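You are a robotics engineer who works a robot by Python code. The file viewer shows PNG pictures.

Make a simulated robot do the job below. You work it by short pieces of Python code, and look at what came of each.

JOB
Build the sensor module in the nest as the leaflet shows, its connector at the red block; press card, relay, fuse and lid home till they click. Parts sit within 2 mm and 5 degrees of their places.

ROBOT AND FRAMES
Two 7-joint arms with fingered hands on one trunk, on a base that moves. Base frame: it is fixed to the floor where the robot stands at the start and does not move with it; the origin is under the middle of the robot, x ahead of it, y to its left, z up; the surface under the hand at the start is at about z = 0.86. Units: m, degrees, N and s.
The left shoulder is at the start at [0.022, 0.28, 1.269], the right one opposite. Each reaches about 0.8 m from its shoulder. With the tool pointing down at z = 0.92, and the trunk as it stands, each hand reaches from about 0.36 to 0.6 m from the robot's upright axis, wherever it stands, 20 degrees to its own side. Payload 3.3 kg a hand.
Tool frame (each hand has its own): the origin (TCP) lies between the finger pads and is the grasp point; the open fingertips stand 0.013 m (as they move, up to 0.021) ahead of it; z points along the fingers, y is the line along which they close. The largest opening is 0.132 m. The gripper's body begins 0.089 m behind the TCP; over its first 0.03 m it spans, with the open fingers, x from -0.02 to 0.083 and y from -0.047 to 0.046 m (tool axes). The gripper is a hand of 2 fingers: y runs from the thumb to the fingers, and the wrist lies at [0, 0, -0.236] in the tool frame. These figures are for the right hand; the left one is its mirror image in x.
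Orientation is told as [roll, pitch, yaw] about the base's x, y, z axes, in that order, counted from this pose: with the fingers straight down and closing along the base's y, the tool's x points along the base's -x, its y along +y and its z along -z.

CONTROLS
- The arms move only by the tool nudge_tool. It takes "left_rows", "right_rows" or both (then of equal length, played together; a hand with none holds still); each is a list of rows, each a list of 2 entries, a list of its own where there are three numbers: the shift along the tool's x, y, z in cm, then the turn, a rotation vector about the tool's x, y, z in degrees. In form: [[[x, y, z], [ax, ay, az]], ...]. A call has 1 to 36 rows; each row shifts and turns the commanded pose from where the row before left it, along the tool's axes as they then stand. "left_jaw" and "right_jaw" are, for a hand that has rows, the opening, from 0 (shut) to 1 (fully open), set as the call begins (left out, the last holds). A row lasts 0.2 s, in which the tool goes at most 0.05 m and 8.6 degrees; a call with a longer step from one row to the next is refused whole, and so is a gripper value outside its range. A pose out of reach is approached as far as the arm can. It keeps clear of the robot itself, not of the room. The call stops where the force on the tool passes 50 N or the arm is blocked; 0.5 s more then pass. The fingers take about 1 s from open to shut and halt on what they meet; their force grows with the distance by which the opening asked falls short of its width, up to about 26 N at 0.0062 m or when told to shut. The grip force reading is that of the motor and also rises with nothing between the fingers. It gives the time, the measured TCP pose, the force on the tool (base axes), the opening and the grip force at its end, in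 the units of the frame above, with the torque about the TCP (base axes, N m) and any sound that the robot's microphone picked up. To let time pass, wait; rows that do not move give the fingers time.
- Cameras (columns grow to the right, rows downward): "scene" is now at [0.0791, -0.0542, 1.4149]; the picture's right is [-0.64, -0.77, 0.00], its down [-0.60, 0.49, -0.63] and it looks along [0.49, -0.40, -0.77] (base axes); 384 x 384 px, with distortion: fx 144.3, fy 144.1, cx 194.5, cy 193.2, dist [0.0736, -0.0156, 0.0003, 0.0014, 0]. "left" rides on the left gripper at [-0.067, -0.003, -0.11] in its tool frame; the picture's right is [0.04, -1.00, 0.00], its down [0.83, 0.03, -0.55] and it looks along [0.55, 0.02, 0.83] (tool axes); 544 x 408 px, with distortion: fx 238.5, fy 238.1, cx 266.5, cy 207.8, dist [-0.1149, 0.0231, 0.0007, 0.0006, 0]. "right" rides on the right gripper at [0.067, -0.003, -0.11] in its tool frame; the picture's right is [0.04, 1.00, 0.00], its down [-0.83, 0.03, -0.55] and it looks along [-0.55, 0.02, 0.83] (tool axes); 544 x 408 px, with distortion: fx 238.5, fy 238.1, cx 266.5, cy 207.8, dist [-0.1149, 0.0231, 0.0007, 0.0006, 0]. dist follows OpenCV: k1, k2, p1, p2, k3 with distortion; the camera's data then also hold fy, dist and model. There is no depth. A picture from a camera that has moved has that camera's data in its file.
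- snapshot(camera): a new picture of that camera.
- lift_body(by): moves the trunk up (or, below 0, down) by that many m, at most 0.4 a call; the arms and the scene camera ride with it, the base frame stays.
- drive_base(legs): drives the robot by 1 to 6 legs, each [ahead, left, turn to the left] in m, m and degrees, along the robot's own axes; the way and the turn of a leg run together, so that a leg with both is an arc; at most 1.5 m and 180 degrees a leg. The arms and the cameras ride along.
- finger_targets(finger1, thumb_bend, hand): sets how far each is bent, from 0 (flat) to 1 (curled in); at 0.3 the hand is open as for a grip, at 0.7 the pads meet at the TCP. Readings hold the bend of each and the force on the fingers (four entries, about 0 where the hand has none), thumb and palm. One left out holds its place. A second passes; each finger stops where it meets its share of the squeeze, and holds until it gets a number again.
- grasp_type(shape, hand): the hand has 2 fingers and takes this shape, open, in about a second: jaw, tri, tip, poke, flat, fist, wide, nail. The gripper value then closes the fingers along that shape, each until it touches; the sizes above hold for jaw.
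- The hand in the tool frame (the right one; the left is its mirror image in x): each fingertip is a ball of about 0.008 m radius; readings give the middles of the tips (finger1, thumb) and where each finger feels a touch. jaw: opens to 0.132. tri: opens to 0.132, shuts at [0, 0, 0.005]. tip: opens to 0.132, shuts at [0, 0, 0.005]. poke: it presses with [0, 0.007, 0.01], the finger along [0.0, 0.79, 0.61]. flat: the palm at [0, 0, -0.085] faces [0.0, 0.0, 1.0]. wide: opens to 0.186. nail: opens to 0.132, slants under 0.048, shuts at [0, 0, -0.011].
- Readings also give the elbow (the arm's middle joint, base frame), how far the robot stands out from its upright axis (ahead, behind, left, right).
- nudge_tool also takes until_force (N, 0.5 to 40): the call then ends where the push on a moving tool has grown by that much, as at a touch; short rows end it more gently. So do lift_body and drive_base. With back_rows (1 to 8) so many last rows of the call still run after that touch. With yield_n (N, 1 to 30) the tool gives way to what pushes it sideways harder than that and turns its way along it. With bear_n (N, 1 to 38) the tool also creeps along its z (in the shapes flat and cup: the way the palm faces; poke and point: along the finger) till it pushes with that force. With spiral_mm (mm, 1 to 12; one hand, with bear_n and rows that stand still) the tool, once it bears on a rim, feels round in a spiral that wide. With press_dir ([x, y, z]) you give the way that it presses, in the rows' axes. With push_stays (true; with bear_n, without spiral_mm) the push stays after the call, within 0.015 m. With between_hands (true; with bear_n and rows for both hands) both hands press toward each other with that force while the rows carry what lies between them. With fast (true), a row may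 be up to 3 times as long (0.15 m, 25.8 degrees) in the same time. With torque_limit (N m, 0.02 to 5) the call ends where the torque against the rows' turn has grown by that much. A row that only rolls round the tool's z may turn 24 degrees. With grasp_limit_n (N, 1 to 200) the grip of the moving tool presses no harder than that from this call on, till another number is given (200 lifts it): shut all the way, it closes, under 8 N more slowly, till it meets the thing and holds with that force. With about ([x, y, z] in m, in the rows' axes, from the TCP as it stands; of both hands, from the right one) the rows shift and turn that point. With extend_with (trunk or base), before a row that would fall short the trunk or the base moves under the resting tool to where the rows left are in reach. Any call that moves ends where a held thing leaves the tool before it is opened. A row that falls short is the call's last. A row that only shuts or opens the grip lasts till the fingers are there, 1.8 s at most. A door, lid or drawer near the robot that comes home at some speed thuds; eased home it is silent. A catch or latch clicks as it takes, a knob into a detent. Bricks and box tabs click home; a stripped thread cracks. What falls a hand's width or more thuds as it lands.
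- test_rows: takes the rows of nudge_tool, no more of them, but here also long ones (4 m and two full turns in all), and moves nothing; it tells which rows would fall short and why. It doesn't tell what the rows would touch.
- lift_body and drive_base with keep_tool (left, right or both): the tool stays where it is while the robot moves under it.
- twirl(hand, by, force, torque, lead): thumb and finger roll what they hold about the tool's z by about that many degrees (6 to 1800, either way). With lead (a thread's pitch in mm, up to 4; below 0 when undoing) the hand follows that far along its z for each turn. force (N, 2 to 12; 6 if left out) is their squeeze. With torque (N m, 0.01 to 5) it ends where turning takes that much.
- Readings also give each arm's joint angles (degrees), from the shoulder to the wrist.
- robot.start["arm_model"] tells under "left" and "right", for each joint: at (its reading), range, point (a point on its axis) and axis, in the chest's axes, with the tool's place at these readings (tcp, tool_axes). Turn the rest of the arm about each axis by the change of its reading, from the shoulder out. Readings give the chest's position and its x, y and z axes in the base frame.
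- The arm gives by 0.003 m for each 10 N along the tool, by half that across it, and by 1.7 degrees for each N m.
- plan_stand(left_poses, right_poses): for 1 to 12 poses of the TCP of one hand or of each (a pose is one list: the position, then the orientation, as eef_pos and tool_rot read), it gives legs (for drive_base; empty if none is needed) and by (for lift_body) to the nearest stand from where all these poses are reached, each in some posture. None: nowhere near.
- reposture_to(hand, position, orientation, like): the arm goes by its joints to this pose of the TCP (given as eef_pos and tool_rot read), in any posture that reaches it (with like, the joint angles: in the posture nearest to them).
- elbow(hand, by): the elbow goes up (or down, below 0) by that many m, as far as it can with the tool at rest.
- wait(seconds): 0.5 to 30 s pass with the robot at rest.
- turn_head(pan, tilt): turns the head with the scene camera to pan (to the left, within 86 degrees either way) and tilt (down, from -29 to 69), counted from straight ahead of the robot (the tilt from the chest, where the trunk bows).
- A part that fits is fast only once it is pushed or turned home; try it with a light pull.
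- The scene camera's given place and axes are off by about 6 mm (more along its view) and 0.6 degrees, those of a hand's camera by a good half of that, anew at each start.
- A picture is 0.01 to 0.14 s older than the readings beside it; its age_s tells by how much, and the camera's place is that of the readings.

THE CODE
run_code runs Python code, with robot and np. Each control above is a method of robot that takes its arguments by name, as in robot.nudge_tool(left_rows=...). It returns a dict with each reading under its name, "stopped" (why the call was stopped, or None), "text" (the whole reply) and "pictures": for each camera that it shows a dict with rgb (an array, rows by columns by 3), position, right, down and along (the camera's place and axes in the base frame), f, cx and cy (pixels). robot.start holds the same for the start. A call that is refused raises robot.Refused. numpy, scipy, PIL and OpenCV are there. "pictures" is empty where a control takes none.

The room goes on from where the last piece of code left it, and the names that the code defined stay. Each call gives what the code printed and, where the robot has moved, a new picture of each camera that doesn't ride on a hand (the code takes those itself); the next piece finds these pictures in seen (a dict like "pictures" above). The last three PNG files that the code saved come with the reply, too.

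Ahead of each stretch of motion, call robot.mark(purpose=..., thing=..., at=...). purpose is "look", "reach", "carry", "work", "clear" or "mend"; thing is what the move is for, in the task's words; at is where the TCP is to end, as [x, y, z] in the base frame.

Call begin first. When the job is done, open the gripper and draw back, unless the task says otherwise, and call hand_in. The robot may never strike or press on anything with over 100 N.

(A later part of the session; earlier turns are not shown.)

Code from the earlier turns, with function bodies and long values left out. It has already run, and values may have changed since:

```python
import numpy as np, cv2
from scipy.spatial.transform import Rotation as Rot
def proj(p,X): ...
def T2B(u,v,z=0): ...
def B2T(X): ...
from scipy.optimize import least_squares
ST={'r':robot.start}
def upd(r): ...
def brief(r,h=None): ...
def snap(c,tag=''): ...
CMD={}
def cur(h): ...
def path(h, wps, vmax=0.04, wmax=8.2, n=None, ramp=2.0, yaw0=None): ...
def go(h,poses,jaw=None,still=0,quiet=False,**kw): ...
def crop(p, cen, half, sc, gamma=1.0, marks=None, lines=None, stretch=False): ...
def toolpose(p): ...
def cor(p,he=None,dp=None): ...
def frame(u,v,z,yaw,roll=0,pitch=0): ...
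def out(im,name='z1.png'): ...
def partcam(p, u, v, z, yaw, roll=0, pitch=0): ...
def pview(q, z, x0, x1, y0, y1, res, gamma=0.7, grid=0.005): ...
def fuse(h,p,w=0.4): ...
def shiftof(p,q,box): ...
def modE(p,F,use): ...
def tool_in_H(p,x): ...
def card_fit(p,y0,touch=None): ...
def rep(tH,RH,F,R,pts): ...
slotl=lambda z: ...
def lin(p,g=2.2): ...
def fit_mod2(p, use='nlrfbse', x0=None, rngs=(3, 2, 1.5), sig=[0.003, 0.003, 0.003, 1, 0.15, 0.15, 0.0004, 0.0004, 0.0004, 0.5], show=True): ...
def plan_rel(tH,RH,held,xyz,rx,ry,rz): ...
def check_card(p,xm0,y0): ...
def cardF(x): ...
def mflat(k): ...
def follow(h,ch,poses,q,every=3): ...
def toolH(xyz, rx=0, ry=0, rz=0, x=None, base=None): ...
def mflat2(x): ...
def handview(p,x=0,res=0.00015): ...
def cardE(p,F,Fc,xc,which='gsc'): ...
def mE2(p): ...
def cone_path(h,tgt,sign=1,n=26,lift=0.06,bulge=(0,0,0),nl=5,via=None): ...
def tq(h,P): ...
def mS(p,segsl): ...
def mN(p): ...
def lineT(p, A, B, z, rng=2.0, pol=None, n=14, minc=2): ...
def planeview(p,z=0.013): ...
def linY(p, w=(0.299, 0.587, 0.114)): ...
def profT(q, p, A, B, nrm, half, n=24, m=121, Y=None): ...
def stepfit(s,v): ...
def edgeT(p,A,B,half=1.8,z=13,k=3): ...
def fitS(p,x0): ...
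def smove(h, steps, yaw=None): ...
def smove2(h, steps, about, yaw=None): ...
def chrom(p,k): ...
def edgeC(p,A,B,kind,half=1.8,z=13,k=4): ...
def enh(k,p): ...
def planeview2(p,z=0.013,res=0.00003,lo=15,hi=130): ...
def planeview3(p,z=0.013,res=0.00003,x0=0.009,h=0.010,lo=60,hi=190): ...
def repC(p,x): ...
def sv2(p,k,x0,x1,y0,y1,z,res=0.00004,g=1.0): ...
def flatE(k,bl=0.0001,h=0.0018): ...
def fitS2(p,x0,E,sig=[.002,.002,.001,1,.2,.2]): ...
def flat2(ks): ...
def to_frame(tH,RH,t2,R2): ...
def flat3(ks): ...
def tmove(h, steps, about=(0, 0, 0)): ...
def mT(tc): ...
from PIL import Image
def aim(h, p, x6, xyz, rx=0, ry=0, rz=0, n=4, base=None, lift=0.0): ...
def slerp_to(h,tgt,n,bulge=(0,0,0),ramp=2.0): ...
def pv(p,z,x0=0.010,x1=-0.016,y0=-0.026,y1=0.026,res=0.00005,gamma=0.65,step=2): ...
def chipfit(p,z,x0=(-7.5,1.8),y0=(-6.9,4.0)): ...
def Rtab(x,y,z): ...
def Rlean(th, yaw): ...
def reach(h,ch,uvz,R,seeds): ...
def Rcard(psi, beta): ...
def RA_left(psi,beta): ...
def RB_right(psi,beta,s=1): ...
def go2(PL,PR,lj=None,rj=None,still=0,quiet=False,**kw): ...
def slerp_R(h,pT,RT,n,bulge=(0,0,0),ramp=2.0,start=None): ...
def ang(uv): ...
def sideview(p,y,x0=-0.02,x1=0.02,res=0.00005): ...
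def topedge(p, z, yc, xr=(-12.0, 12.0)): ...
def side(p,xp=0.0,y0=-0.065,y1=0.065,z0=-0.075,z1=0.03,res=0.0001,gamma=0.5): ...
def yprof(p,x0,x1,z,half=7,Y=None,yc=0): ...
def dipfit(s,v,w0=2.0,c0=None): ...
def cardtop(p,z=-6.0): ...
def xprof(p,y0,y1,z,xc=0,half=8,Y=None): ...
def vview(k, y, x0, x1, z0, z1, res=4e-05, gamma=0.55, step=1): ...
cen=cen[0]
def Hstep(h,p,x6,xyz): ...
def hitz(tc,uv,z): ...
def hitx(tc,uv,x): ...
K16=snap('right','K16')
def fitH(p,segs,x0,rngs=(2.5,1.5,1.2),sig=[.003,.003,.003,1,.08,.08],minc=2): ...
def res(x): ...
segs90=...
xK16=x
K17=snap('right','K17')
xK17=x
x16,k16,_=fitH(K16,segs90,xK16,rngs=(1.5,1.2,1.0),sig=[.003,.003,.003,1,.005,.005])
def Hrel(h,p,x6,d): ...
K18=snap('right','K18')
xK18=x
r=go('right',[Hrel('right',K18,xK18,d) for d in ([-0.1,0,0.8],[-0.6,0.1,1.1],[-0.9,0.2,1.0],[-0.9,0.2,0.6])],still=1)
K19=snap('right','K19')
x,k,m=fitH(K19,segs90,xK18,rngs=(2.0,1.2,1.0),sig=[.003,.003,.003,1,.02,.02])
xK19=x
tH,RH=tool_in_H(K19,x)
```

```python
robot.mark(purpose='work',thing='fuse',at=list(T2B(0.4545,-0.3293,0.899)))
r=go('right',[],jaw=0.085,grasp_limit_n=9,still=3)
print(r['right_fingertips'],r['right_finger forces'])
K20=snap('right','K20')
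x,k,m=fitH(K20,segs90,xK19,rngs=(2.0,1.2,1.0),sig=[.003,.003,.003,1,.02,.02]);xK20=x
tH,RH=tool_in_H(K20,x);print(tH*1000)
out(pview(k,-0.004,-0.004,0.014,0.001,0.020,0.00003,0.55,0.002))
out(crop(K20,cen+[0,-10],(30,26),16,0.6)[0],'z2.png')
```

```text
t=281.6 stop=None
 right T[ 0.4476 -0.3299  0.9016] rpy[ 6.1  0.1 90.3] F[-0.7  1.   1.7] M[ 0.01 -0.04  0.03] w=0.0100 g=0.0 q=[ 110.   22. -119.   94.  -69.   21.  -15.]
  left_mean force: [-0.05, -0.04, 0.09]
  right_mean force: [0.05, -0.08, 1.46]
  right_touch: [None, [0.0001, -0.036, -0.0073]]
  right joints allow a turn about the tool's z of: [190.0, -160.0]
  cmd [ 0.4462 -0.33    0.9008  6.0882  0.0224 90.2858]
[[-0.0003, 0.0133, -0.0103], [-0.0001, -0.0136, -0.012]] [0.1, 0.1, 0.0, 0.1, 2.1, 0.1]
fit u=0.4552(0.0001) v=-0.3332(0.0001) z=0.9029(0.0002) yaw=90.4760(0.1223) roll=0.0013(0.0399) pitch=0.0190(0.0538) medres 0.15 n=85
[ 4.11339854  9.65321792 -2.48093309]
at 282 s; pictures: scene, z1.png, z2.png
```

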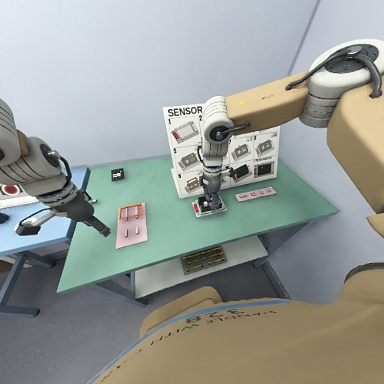

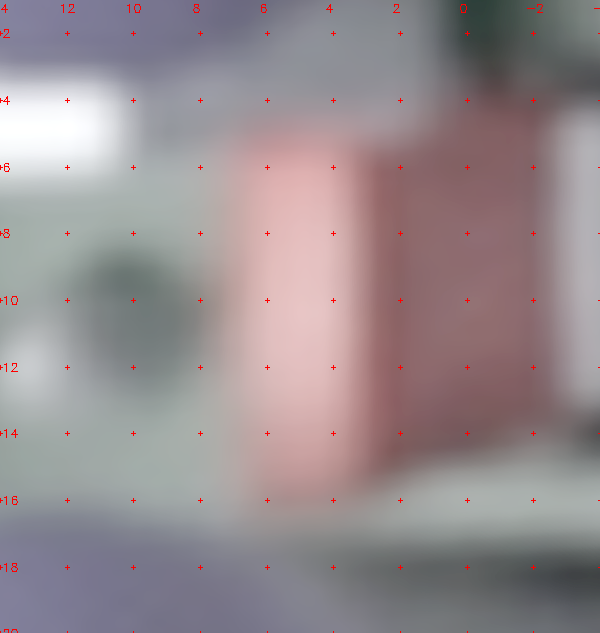

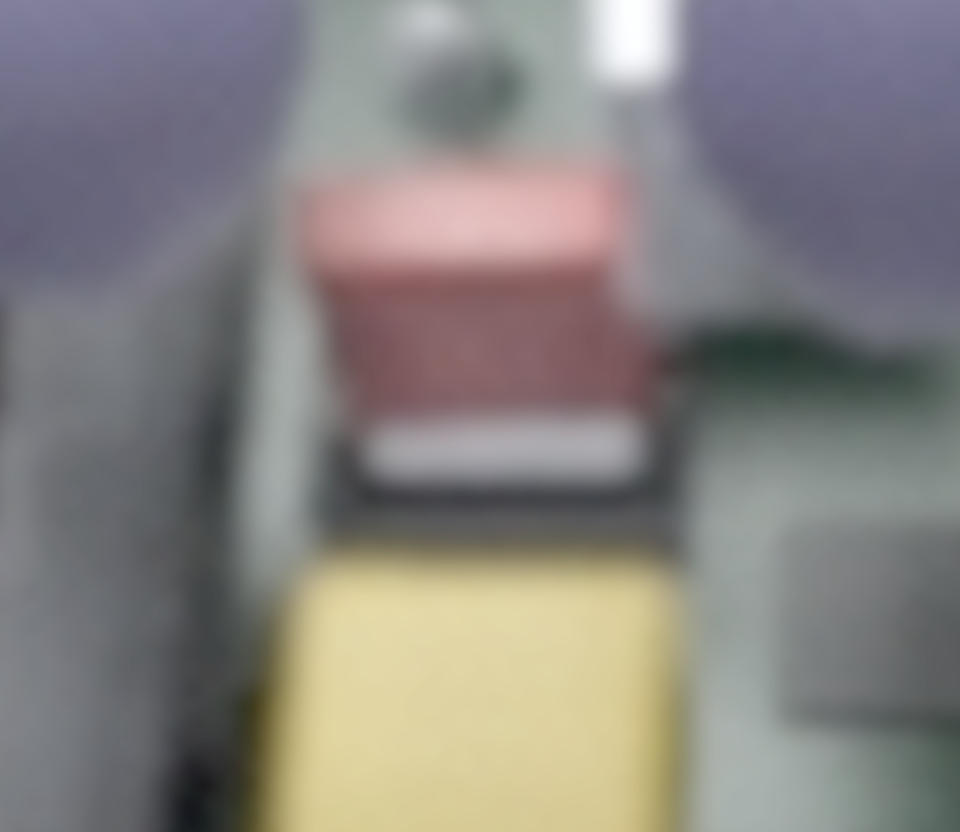

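```python
fuse('right',K20)
tH,RH=tool_in_H(K20,xK20);p0,Rr=CMD['right']
# poses in the housing frame
def Hpose(h,p,x6,xyz,rx):
    tH,RH=tool_in_H(p,x6);p0,Rr=CMD[h]
    return (p0+Rr@(RH.T@(np.array(xyz)/1000-tH)),Rr@Rot.from_euler('x',rx,degrees=True).as_matrix())
P=[Hpose('right',K20,xK20,q,a) for q,a in (([4.0,9.2,0.0],0.8),([3.7,6.5,1.5],3),([3.4,2.0,1.5],6),([3.3,-0.6,0.3],7.4),([3.3,-1.0,-1.5],7.6))]
r=go('right',P,jaw=0.02,still=1)
print(r['right_fingertips'],r['right_finger forces'])
K21=snap('right','K21')
x,k,m=fitH(K21,segs90,xK20,rngs=(2.0,1.2,1.0),sig=[.003,.003,.003,1,.02,.02]);xK21=x
tH,RH=tool_in_H(K21,x);print(tH*1000,'ball',(tH+RH@r['right_fingertips'][0])*1000)
out(crop(K21,cen+[0,-10],(70,50),8,0.6)[0],'z2.png')
```

```text
act [0.4464, -0.3297, 0.901, 6.043, 0.0777, 90.3227] diff [0.2, 0.3, 0.1, -0.0, 0.1, 0.0]
t=282.9 stop=None
 right T[ 0.4581 -0.3291  0.9025] rpy[-1.5  0.2 90.3] F[-0.3  0.4  0.5] M[-0.01 -0.01  0.03] w=0.0032 g=0.1 q=[ 111.   25. -118.  100.  -67.   12.  -11.]
  right joints allow a turn about the tool's z of: [180.0, -170.0]
  cmd [ 0.4571 -0.3304  0.9019 -1.557   0.0777 90.3227]
[[0.0001, 0.0091, -0.0109], [-0.0006, -0.0101, -0.011]] [0.1, 0.1, 0.1, 0.0, 0.0, 0.0]
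fit u=0.4550(0.0001) v=-0.3343(0.0001) z=0.9038(0.0001) yaw=90.4450(0.1291) roll=0.0005(0.0399) pitch=0.0038(0.0396) medres 0.10 n=82
[ 2.70642423 -1.00430539 -1.39823378] ball [2.65725018 8.38001001 9.25832319]
at 283 s; pictures: scene, z2.png
```

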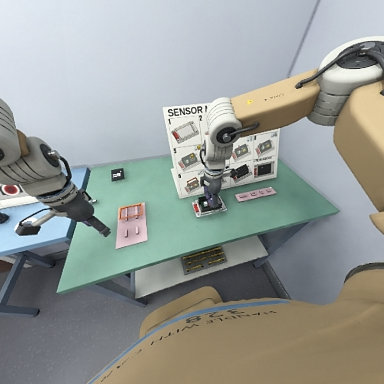

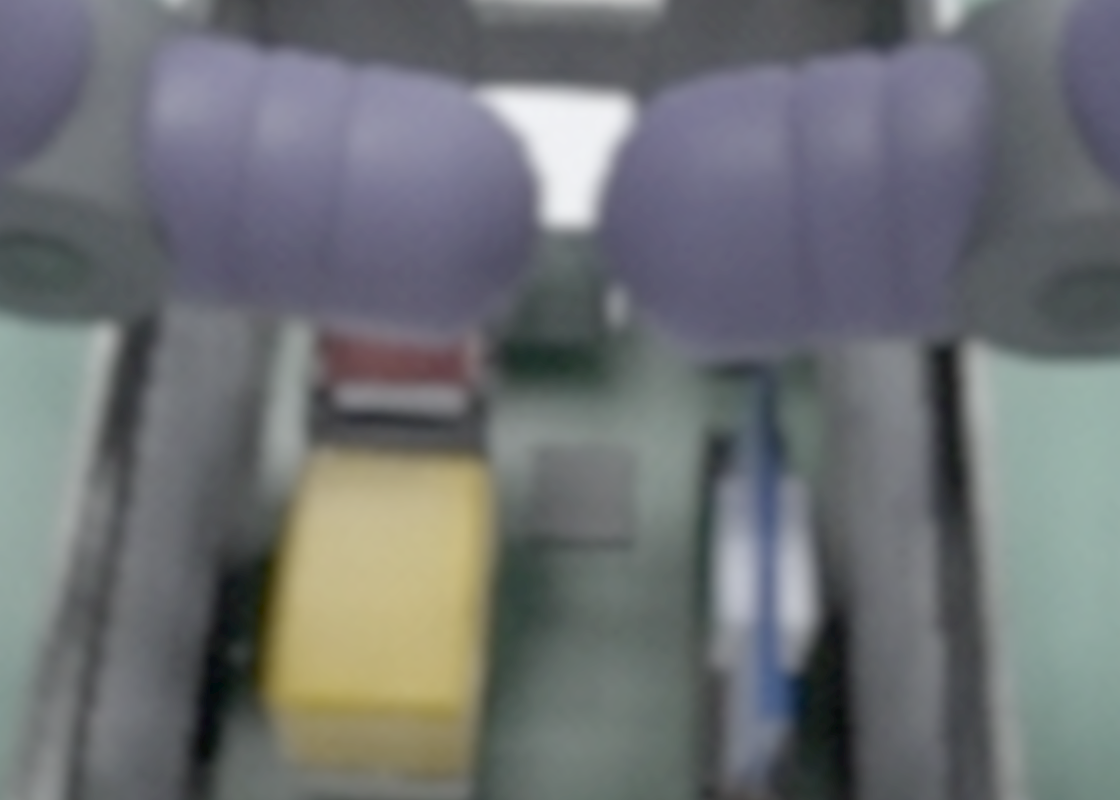

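```python
r=go('right',[Hrel('right',K21,xK21,d) for d in ([0.3,0,-0.6],[0.5,0,-1.2])],still=7,bear_n=5)
print(r['right_fingertips'],r['right_finger forces'])
K22=snap('right','K22')
out(crop(K22,cen+[0,-10],(70,50),8,0.6)[0],'z2.png')
```

```text
t=285.1 stop=None
 right T[ 0.4571 -0.3305  0.8988] rpy[-1.3  0.2 90.5] F[ 1.7 -1.   6.6] M[0.04 0.15 0.02] w=0.0028 g=0.0 q=[ 110.   25. -118.  100.  -67.   12.  -11.]
  left_mean force: [0.04, 0.09, -0.09]
  right_mean force: [0.21, -0.93, 5.43]
  right_touch: [[0.0, 0.0249, -0.0064], None]
  right joints allow a turn about the tool's z of: [180.0, -170.0]
  cmd [ 0.4571 -0.3305  0.8988 -1.3     0.2    90.5   ]
[[0.0001, 0.0091, -0.0109], [-0.0006, -0.0101, -0.011]] [6.1, 0.0, 0.0, 0.1, 0.0, 0.0]
at 285 s; pictures: scene, z2.png
```

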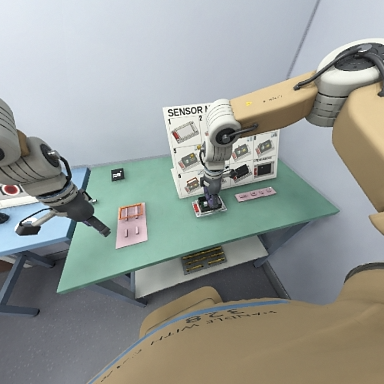

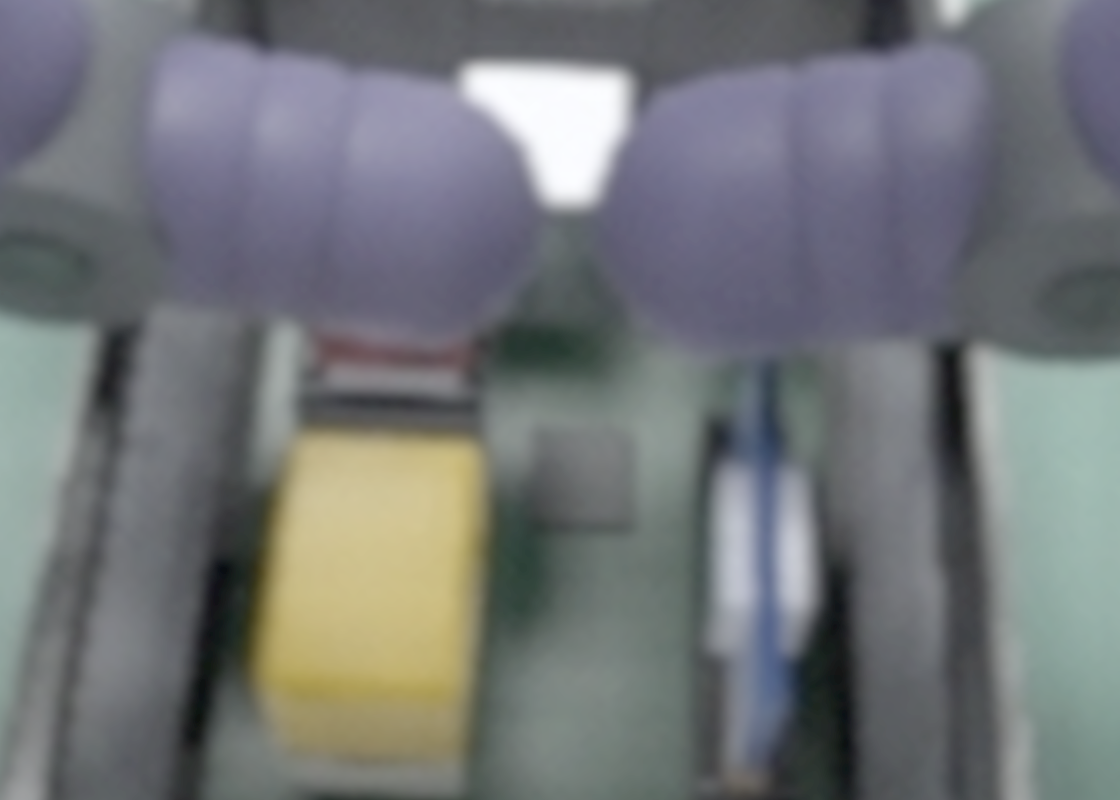

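```python
robot.mark(purpose='work',thing='fuse',at=list(T2B(0.4508,-0.3298,0.914)))
c=cur('right')
r=go('right',path('right',[[0.4555,-0.3303,0.915,-0.5,0,90.3],[0.4510,-0.3298,0.934,0,0,90.3]],vmax=0.015))
r=upd(robot.grasp_type(shape='jaw',hand='right'));brief(r,'right')
K23=snap('right','K23')
x,k,m=fitH(K23,segs90,xK21,rngs=(2.0,1.2,1.0),sig=[.003,.003,.003,1,.02,.02]);xK23=x
tH,RH=tool_in_H(K23,x);print(tH*1000)
out(crop(K23,cen+[0,-22],(60,60),8,0.6)[0],'z2.png')
```

```text
t=286.5 stop=None
 right T[ 0.4522 -0.3296  0.9308] rpy[-0.6  0.  90.2] F[-0.4 -0.2  0.2] M[-0.02  0.03 -0.04] w=0.0031 g=0.0 q=[ 114.   25. -116.  102.  -70.   16.  -10.]
  right joints allow a turn about the tool's z of: [180.0, -170.0]
  cmd [ 0.451  -0.3298  0.934   0.      0.     90.3   ]
t=287.4 stop=None
 right T[ 0.4522 -0.3296  0.9307] rpy[-0.6  0.  90.2] F[-0.5  0.1  0.1] M[0.01 0.01 0.01] w=0.1251 g=0.1 q=[ 114.   25. -116.  102.  -70.   16.  -10.]
fit u=0.4555(0.0001) v=-0.3338(0.0001) z=0.9032(0.0004) yaw=90.2710(0.1570) roll=-0.0009(0.0400) pitch=0.0194(0.0564) medres 0.18 n=78
[ 4.4007685   5.00677529 28.77033757]
at 288 s; pictures: scene, z2.png
```

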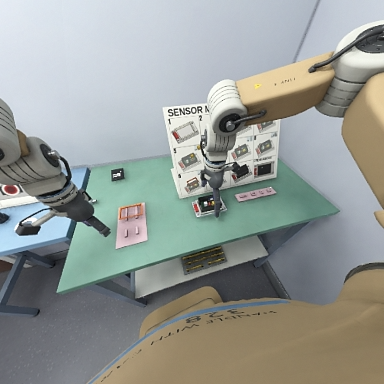

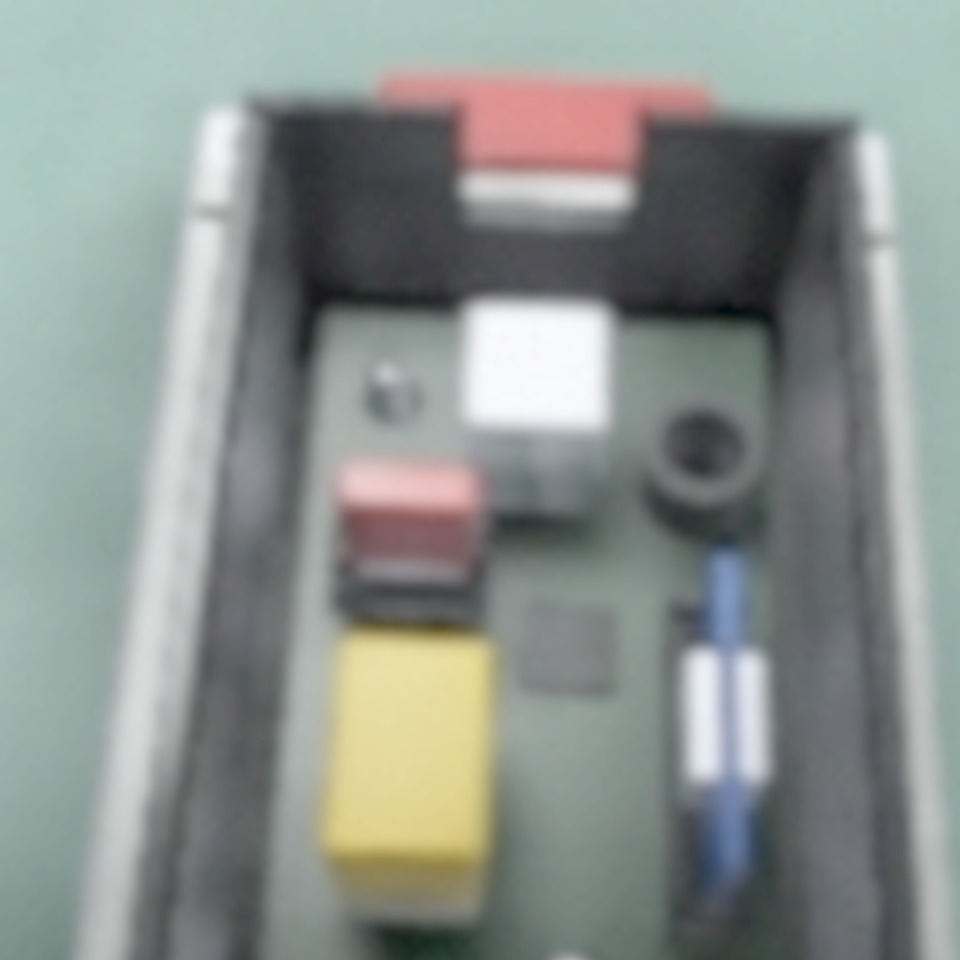

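```python
fuse('right',K23,w=0.0)
P=[Hpose('right',K23,xK23,q,a) for q,a in (([4.2,4.9,28.7],0.1),([3.9,4.7,28.3],0.2),([3.6,4.5,27.5],0.3),([3.4,4.3,26],0.4),([3.3,4.2,23],0.5),([3.3,4.2,19.5],0.5),([3.3,4.2,17],0.5))]
r=go('right',P,jaw=0.0,grasp_limit_n=9,still=1)
print(r['right_fingertips'],r['right_finger forces'])
K24=snap('right','K24')
x,k,m=fitH(K24,segs90,xK23,rngs=(2.0,1.2,1.0),sig=[.003,.003,.003,1,.02,.02]);xK24=x
tH,RH=tool_in_H(K24,x);print(tH*1000,'ball',(tH+RH@r['right_fingertips'][0])*1000)
out(crop(K24,cen+[0,-14],(60,50),8,0.6)[0],'z2.png')
```

```text
act [0.4514, -0.3295, 0.9313, -0.5816, -0.0892, 90.1581] diff [0.4, 0.3, -2.7, -0.6, -0.1, -0.1]
t=289.6 stop=None
 right T[ 0.4527 -0.3308  0.9193] rpy[-0.5  0.  90.2] F[-0.1 -1.1  0.1] M[-0.02 -0.05 -0.01] w=0.0899 g=0.1 q=[ 113.   26. -116.  101.  -69.   15.  -10.]
  right joints allow a turn about the tool's z of: [180.0, -170.0]
  cmd [ 0.4522 -0.3306  0.9196 -1.0816 -0.0892 90.1581]
[[0.0, 0.0489, 0.0051], [-0.0006, -0.0599, 0.0053]] [0.1, 0.1, 0.1, 0.1, 0.0, 0.1]
fit u=0.4552(0.0001) v=-0.3328(0.0001) z=0.9036(0.0003) yaw=90.3966(0.1485) roll=0.0002(0.0399) pitch=0.0032(0.0403) medres 0.14 n=76
[ 2.4192406   3.86348591 17.79414798] ball [ 2.69841898 52.70707547 12.18649089]
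at 290 s; pictures: scene, z2.png
```

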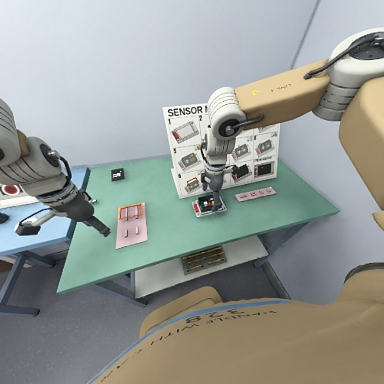

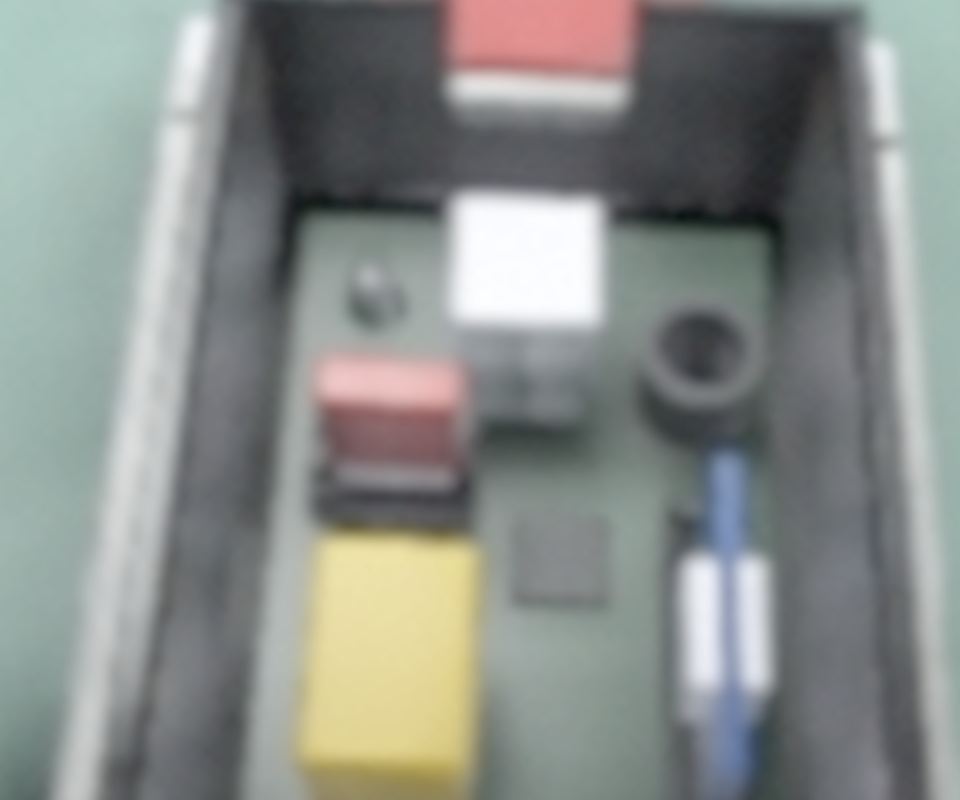

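```python
r=robot.snapshot(camera='right');print(r.keys() if len(r.keys())<8 else {k:r[k] for k in r if k.startswith('right') and k!='right_joint angles'})
K25=snap('right','K25')
out(crop(K25,cen+[0,-5],(160,80),4,0.6)[0],'z2.png')
```

```text
dict_keys(['stopped', 'text', 'taken', 'pictures'])
at 292 s; pictures: z2.png
```

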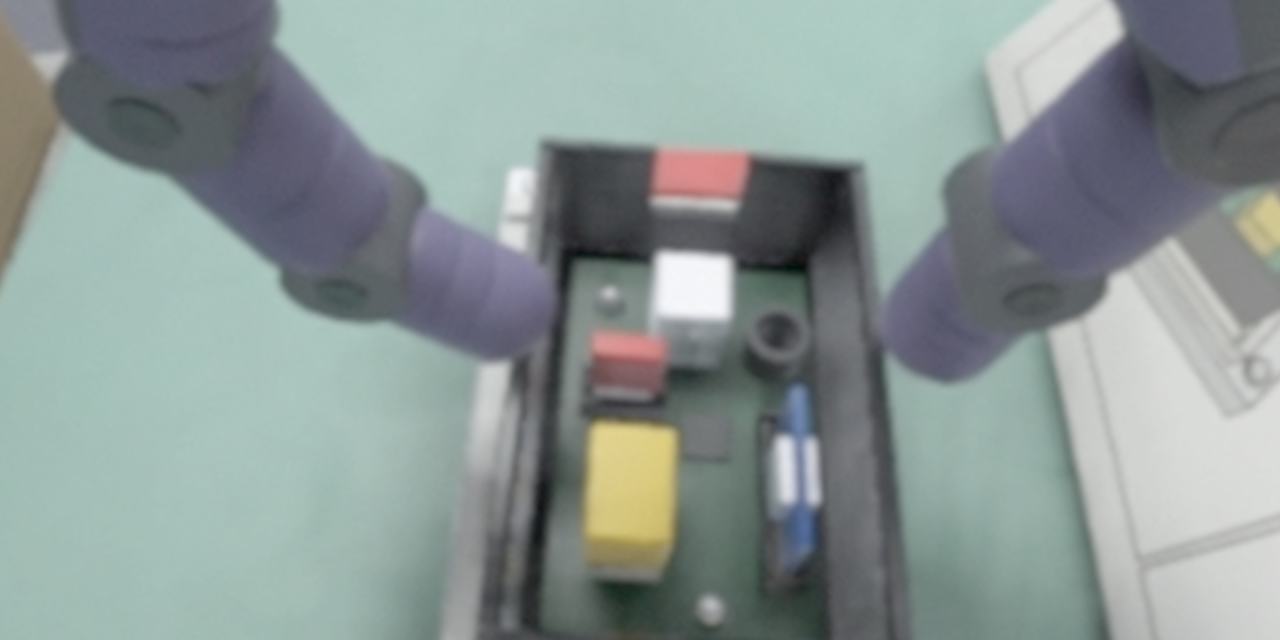

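```python
r=go('right',tmove('right',[[0,0,-2.5],[0,0,-4]]))
print(r['right_fingertips'],r['right_finger forces'])
r=go('right',[],still=2,jaw=0.01,grasp_limit_n=200)
print(r['right_fingertips'],r['right_finger forces'])
K26=snap('right','K26')
x,k,m=fitH(K26,segs90,xK24,rngs=(2.0,1.2,1.0),sig=[.003,.003,.003,1,.02,.02]);xK26=x
tH,RH=tool_in_H(K26,x);print(tH*1000,'ball',(tH+RH@r['right_fingertips'][0])*1000)
out(crop(K26,cen+[0,-14],(60,50),8,0.6)[0],'z2.png')
```

```text
t=295.3 stop=None
 right T[ 0.4491 -0.3305  0.9254] rpy[-0.2 -0.1 90.3] F[-5.7  0.2  4.1] M[ 0.02  0.11 -0.01] w=0.0458 g=9.3 q=[ 113.   26. -116.  101.  -70.   16.  -10.]
  right_touch: [[-0.0005, 0.0165, 0.0124], None]
  right joints allow a turn about the tool's z of: [180.0, -170.0]
  cmd [ 0.4521 -0.3306  0.9236 -1.0816 -0.0892 90.1581]
[[-0.0007, 0.0181, 0.0037], [-0.0001, -0.0418, 0.005]] [7.0, 0.1, 0.0, 0.0, 0.0, 0.1]
t=300.8 stop=None
 right T[ 0.4493 -0.3306  0.9253] rpy[-0.7 -0.1 90.2] F[-4.3 -0.7  4.7] M[0.03 0.06 0.  ] w=0.0394 g=4.9 q=[ 113.   26. -116.  102.  -70.   15.  -10.]
  left_mean force: [-0.05, 0.12, -0.03]
  right_mean force: [-4.73, 1.39, 5.01]
  right_touch: [[0.0001, 0.0082, 0.0083], None]
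  right joints allow a turn about the tool's z of: [180.0, -170.0]
  heard: snap
  cmd [ 0.4521 -0.3306  0.9236 -1.0816 -0.0892 90.1581]
[[0.0006, 0.0127, 0.0038], [0.0002, -0.0395, 0.0053]] [5.9, 0.0, 0.1, 0.1, 0.0, 0.1]
fit u=0.4546(0.0002) v=-0.3322(0.0002) z=0.9018(0.0005) yaw=90.2249(0.3376) roll=0.0001(0.0400) pitch=0.0018(0.0400) medres 0.26 n=31
[ 1.48809984  6.84103631 22.95610927] ball [ 0.88136499 19.50730642 19.04618928]
at 301 s; pictures: scene, z2.png
```

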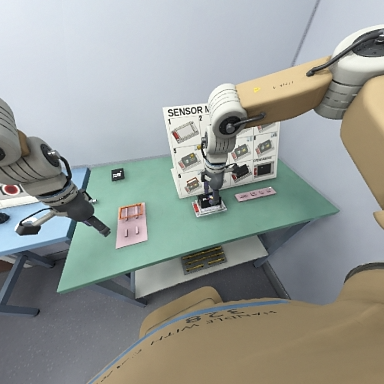

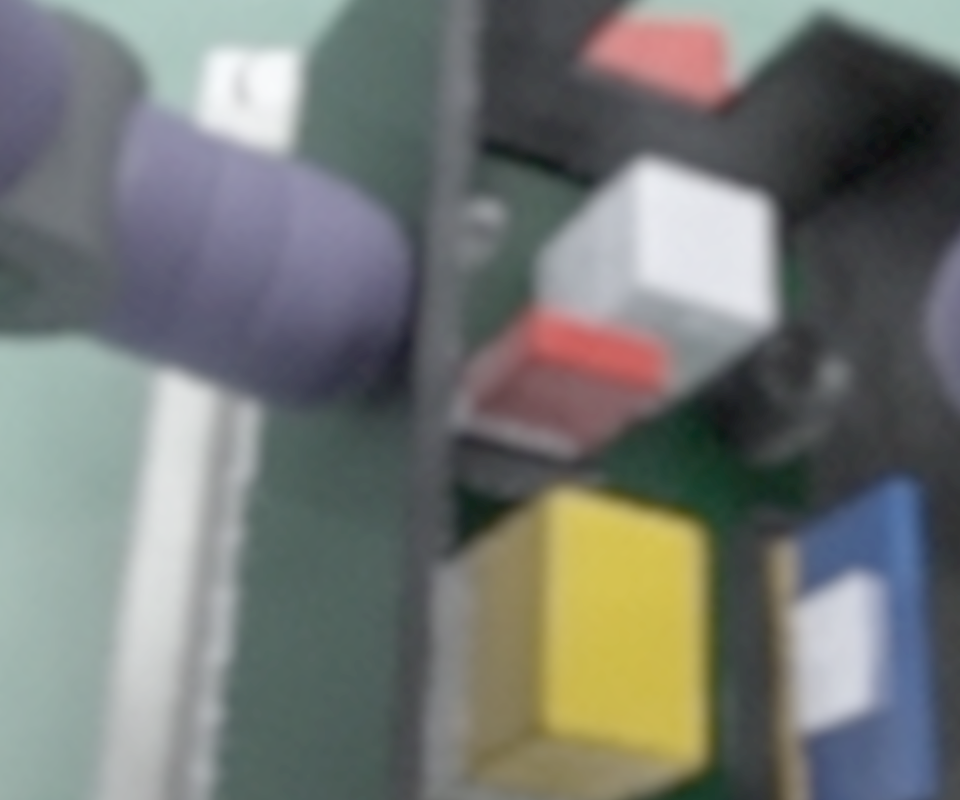

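```python
K27=snap('right','K27')
out(crop(K27,cen+[0,-15],(160,110),4,0.6)[0],'z2.png')
S=snap('scene');print(S['rgb'].shape)
Image.fromarray(S['rgb'][170:240,170:250]).resize((960,840),Image.LANCZOS).save('z1.png')
print(ST['r']['text'])
```

```text
(384, 384, 3)
time_s: 300.8
left_eef_pos: [0.4037, -0.078, 0.9549]
left_tool_rot: [0.0, 0.4, 119.5]
left_force: [-0.3, 0.0, 0.6]
left_mean force: [-0.05, 0.12, -0.03]
left_moment: [0.01, 0.01, 0.02]
left_width: 0.0323
left_finger_force: 0.1
left_shape: nail
left_bend: [0.64, 0.48]
left_finger forces: [0.0, 0.0, 0.0, 0.1, 0.0, 0.0]
left_fingertips: [[0.0004, 0.0252, -0.0099], [0.0004, -0.0261, -0.0103]]
left_joint angles: [115.4, 13.5, -111.6, 97.2, -71.1, 20.9, 32.3]
left_elbow: [0.3318, 0.113, 1.3037]
right_eef_pos: [0.3446, -0.4386, 0.9253]
right_tool_rot: [-0.7, -0.1, 74.7]
right_force: [-4.3, 0.5, 4.7]
right_mean force: [-4.73, 1.39, 5.01]
right_moment: [0.05, 0.05, 0.0]
right_width: 0.0394
right_finger_force: 4.9
right_shape: jaw
right_bend: [0.68, 0.51]
right_finger forces: [5.9, 0.0, 0.1, 0.1, 0.0, 0.1]
right_fingertips: [[0.0006, 0.0127, 0.0038], [0.0002, -0.0395, 0.0053]]
right_touch: [[0.0001, 0.0082, 0.0083], -]
right_joint angles: [113.3, 25.6, -116.1, 101.8, -69.9, 15.2, -10.2]
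right_elbow: [0.2013, -0.5792, 1.2885]
right joints allow a turn about the tool's z of: [180.0, -170.0]
trunk travel left (down, up): [-0.48, 0.281]
robot x, y, heading: [-0.0118, -0.1523, -10.1]
stands out: [0.475, 0.3, 0.385, 0.452]
chest position: [-0.0029, -0.1538, 1.1986]
chest axes: [[0.9846, -0.1726, -0.0278], [0.1726, 0.985, 0.0002], [0.0274, -0.005, 0.9996]]
head pan, tilt: [-21.9, 48.1]
heard: snap
at 305 s; pictures: z2.png, z1.png
```

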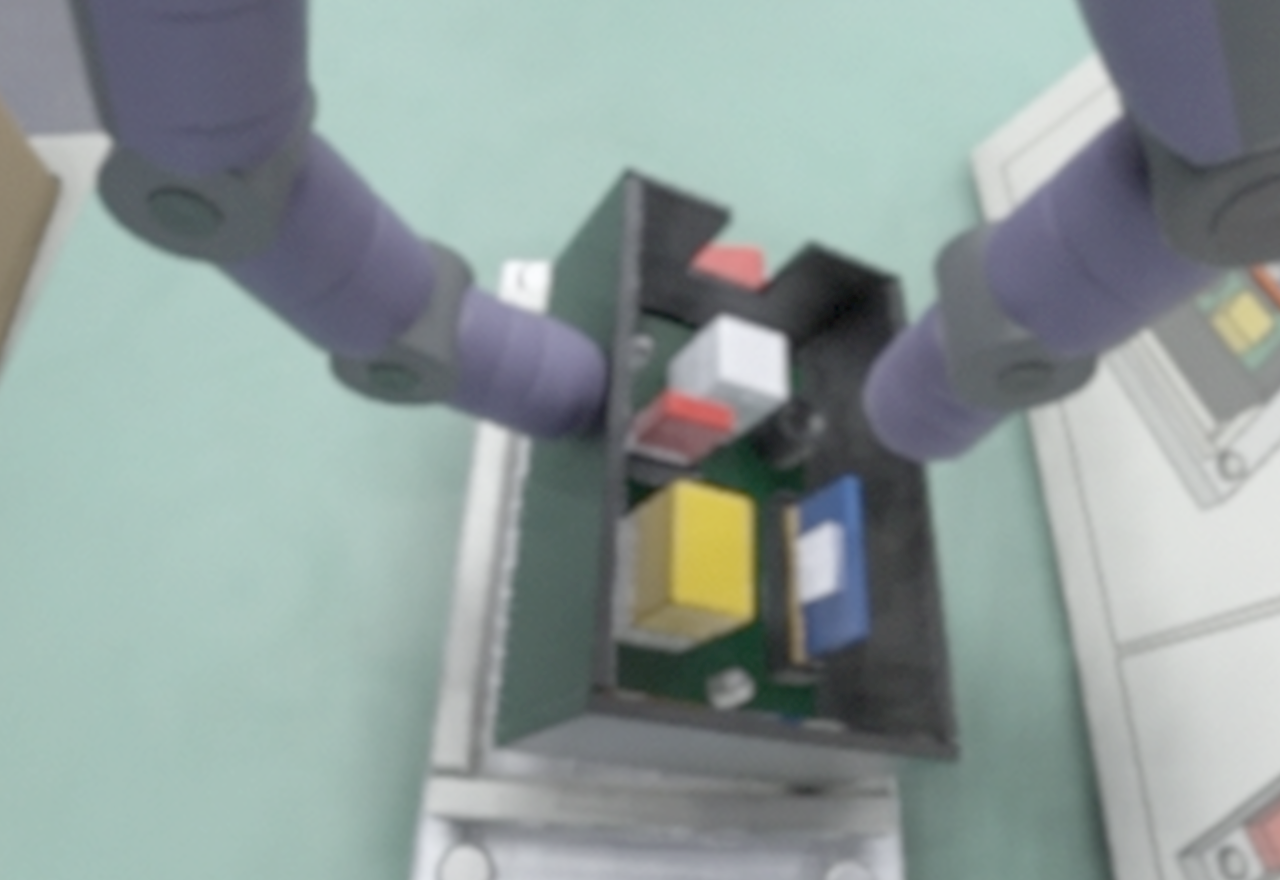

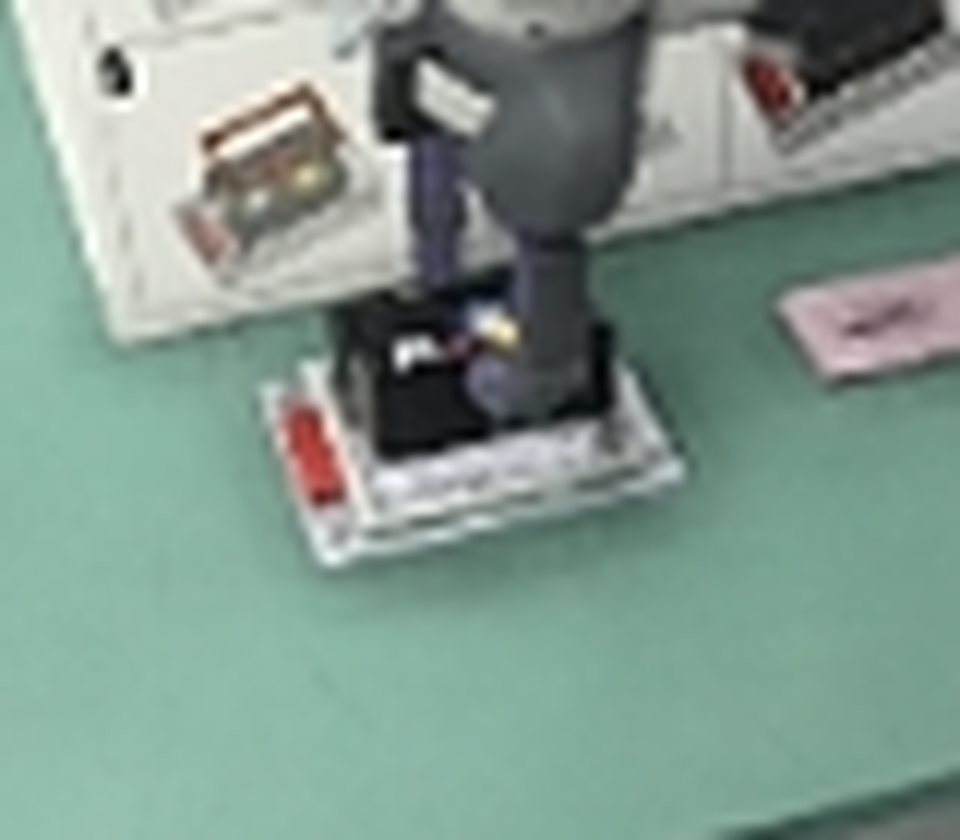

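```python
robot.mark(purpose='mend',thing='housing',at=list(T2B(0.431,-0.3306,0.905)))
r=upd(robot.finger_targets(finger1=0.675,thumb_bend=0.36,hand='right'));brief(r,'right')
print(r['right_fingertips'],r['right_finger forces'],r['right_bend'])
K28=snap('right','K28')
out(crop(K28,cen+[0,-15],(160,110),4,0.6)[0],'z2.png')
```

```text
t=306.0 stop=None
 right T[ 0.4487 -0.3306  0.9254] rpy[-0.4 -0.1 90.1] F[-6.8 -0.7  4. ] M[0.03 0.15 0.01] w=0.0682 g=3.9 q=[ 113.   26. -116.  102.  -70.   15.  -10.]
  left_mean force: [0.03, 0.04, 0.0]
  right_mean force: [-4.51, 1.25, 4.03]
  right_touch: [[-0.0001, 0.0105, 0.0101], None]
[[-0.0006, 0.0165, 0.0079], [0.0004, -0.0666, 0.0046]] [7.7, 0.0, 0.0, 0.0, 0.1, 0.0] [0.64, 0.37]
at 306 s; pictures: scene, z2.png
```

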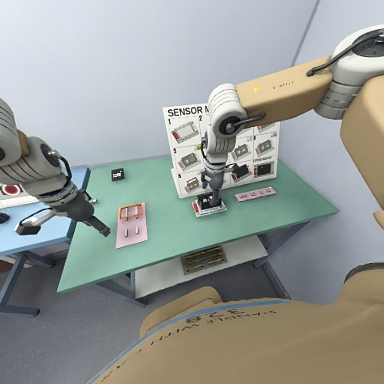

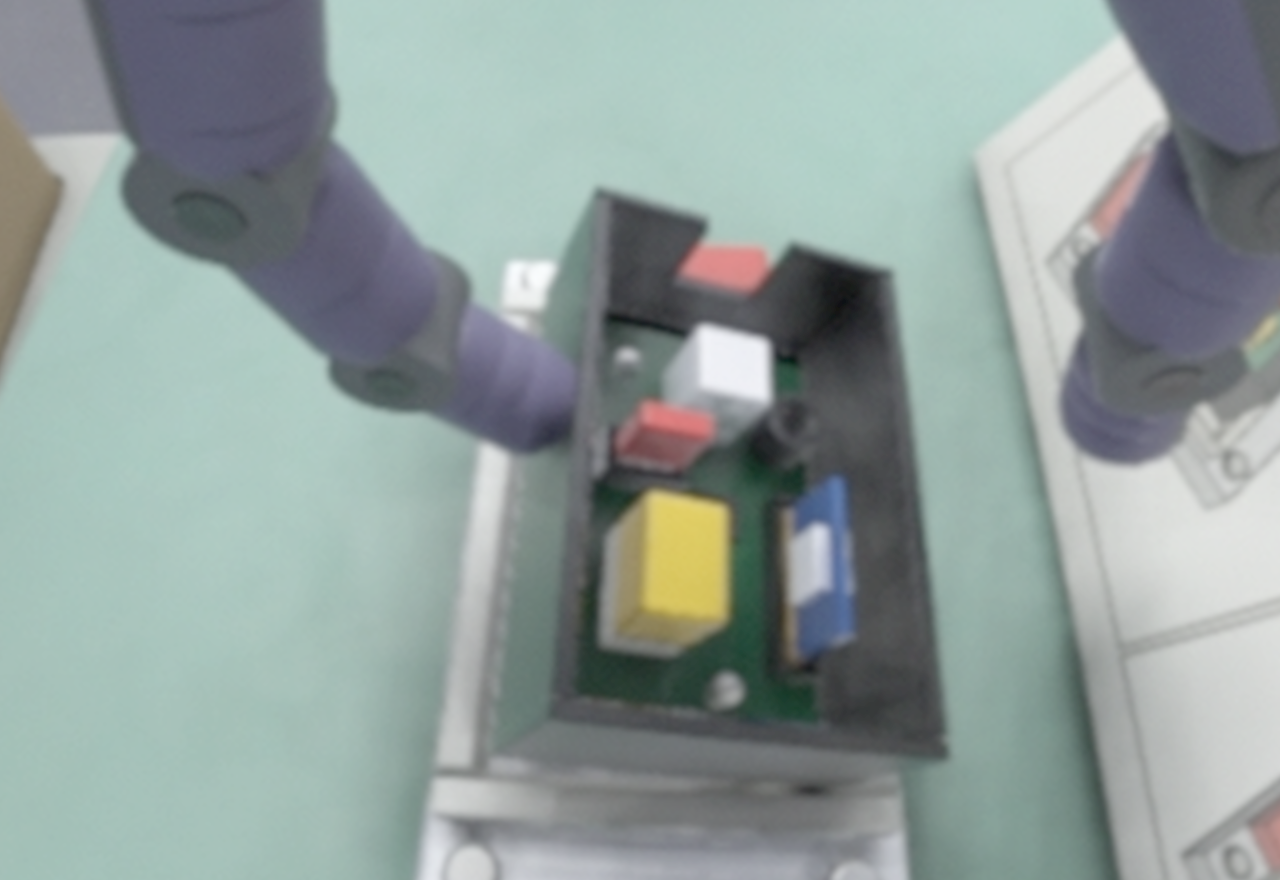

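```python
im,f=crop(K28,cen+[0,-15],(160,110),4,0.6)
A_,B_=40.4,27.0
pts=[((598,190),[A_,B_,0]),((889,272),[A_,-B_,0]),((553,716),[-A_,B_,0]),((946,757),[-A_,-B_,0]),((497,755),[-A_,B_,-31.4])]
q=cor(K28)
def res(x):
    F=frame(*x);return np.concatenate([proj(q,F(np.array(X)/1000))[0]-np.array(f(*uv)) for uv,X in pts])
so=least_squares(res,[0.465,-0.3335,0.91,90,20,0],x_scale=[.001,.001,.001,1,1,1]);print(so.x,so.fun.round(2))
F=frame(*so.x)
for X in ([0,-B_,-31.4],[0,B_,-31.4],[0,B_,0],[0,-B_,0]): print(X,B2T(F(np.array(X)/1000)).round(4))
t,R=toolpose(K28);print(B2T(t),'touch',B2T(t+R@r['right_touch'][0]),'ball',B2T(t+R@r['right_fingertips'][0]))
```

```text
[ 0.4655152  -0.33415813  0.91064175 90.32158271 19.42116479 -0.17054105] [-0.2  -0.37 -0.07  0.23 -0.05 -0.16 -0.12  0.23  0.43  0.1 ]
[0, -27.0, -31.4] [ 0.4805 -0.334   0.8721]
[0, 27.0, -31.4] [ 0.4296 -0.3343  0.89  ]
[0, 27.0, 0] [ 0.4401 -0.3343  0.9196]
[0, -27.0, 0] [ 0.491  -0.334   0.9017]
[ 0.44821642 -0.33102762  0.92590414] touch [ 0.43780144 -0.33095568  0.91571626] ball [ 0.43178093 -0.33048706  0.91786658]
at 306 s; pictures: none, as the robot has not moved
```

```python
r=upd(robot.finger_targets(finger1=0.635,hand='right'));brief(r,'right')
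print(r['right_fingertips'],r['right_finger forces'],r['right_bend'])
c=cur('right');Rr=CMD['right'][1]
def ballpos(th):
    a=np.radians(19.4-th);v=np.array([-48.7,45.8]);return np.array([v[0]*np.cos(a)-v[1]*np.sin(a),v[0]*np.sin(a)+v[1]*np.cos(a)])+[1.5*(19.4-th)/19.4,0]
b0=ballpos(19.4);P=[]
n=11;w=np.minimum(1,np.minimum(np.arange(n)+0.5,n-np.arange(n)-0.5)/2);S_=np.cumsum(w)/w.sum()
for s in S_:
    d=ballpos(19.4*(1-s))-b0+np.array([-3.8,2.0])*s
    P.append((T2B(c[0]+d[0]/1000,c[1],c[2]+d[1]/1000),Rr))
print(d)
r=go('right',P,still=1)
print(r['right_fingertips'],r['right_finger forces'],r['right_bend'])
K29=snap('right','K29')
out(crop(K29,cen+[0,-15],(160,110),4,0.6)[0],'z2.png')
```

```text
t=307.2 stop=None
 right T[ 0.4496 -0.3307  0.9249] rpy[-0.5 -0.1 90.2] F[-3.8 -0.3  3.1] M[-0.03  0.06 -0.01] w=0.0692 g=2.4 q=[ 113.   26. -116.  102.  -70.   15.  -10.]
  left_mean force: [-0.21, -0.1, 0.18]
  right_mean force: [-4.07, 1.25, 3.18]
  right_touch: [[0.0, 0.0111, 0.0089], None]
[[0.0003, 0.0152, 0.0068], [0.0004, -0.0666, 0.0046]] [4.9, 0.0, 0.1, 0.0, 0.0, 0.0] [0.64, 0.37]
[-14.74792328 -16.77664939]
t=310.0 stop=None
 right T[ 0.4367 -0.3306  0.9061] rpy[-0.6 -0.1 90.2] F[ 0.8  0.9 -0.2] M[ 0.02  0.01 -0.01] w=0.0676 g=0.1 q=[ 111.   27. -116.  106.  -69.   11.   -7.]
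  right joints allow a turn about the tool's z of: [180.0, -170.0]
  cmd [ 0.4374 -0.3306  0.9068 -1.0816 -0.0892 90.1581]
[[0.0, 0.0146, 0.0034], [0.0004, -0.0666, 0.0046]] [0.3, 0.0, 0.0, 0.1, 0.1, 0.0] [0.66, 0.37]
at 310 s; pictures: scene, z2.png
```

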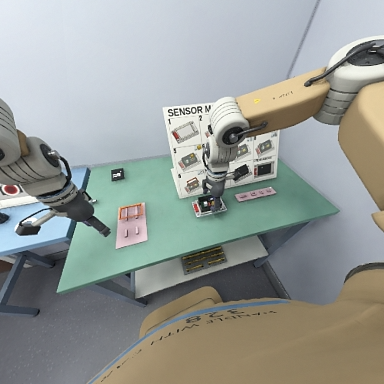

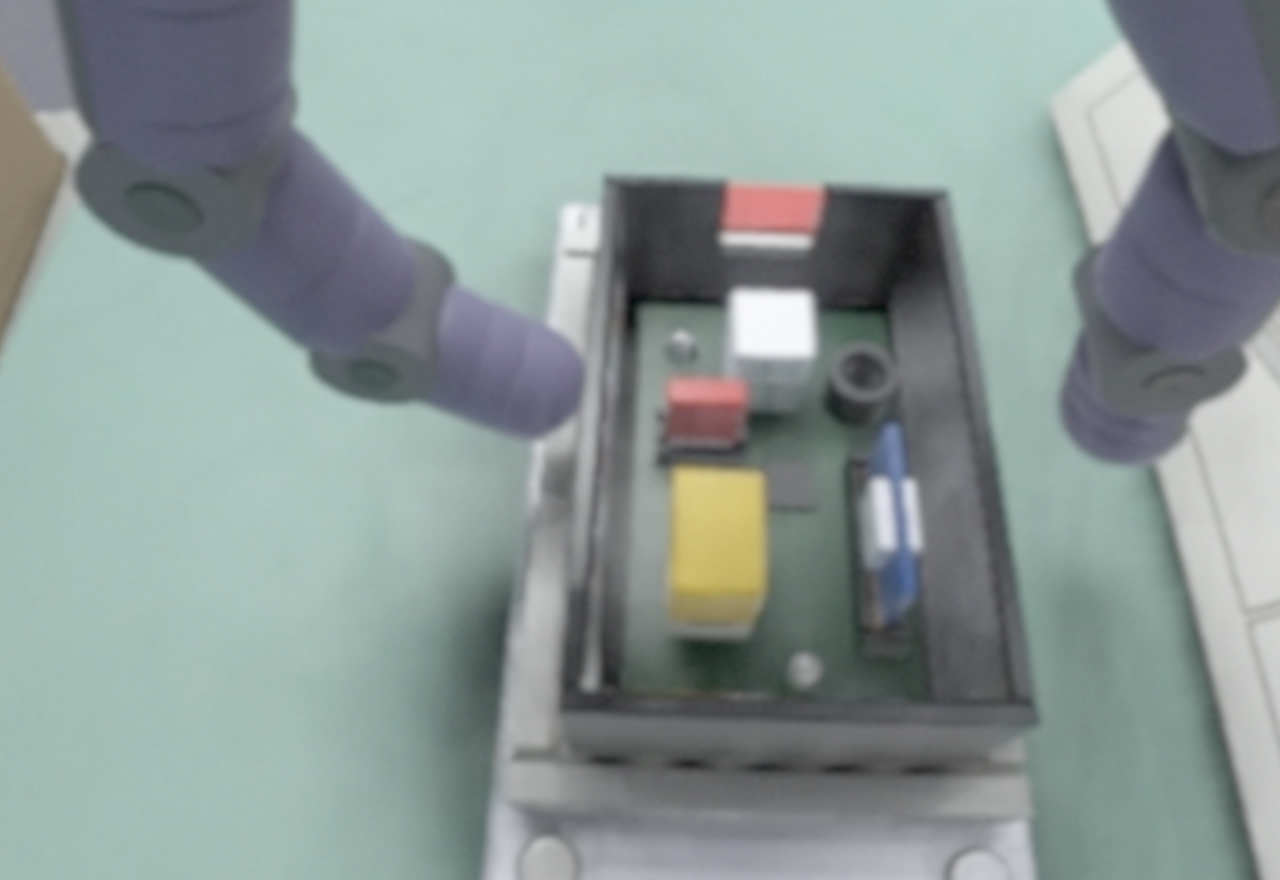

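```python
x0=np.array(xK21).copy();x0[0]+=0.001
x,k,m=fitH(K29,segs90,x0,rngs=(3,2.0,1.2,1.0),sig=[.003,.003,.003,1,1.0,.02]);xK29=x;kK29=k
tH,RH=tool_in_H(K29,x);print(tH*1000)
L=[proj(cor(K29),np.linspace(e[1],e[2],8)) for e in m(x)]
out(crop(K29,cen+[-38,-20],(70,85),7,0.6,lines=L)[0],'z1.png')
k24=partcam(K24,*xK24);k20=partcam(K20,*xK20);k23=partcam(K23,*xK23)
out(np.hstack([pview(kk,-0.016,-0.004,0.016,0.001,0.020,0.00004,0.55,0.002) for kk in (k23,k24,k)]),'z2.png')
```

```text
fit u=0.4549(0.0001) v=-0.3333(0.0001) z=0.9044(0.0002) yaw=89.8373(0.1531) roll=-1.6313(0.4787) pitch=0.0133(0.0469) medres 0.14 n=87
[ 2.41800063 19.93064919  3.87636343]
at 310 s; pictures: z1.png, z2.png
```

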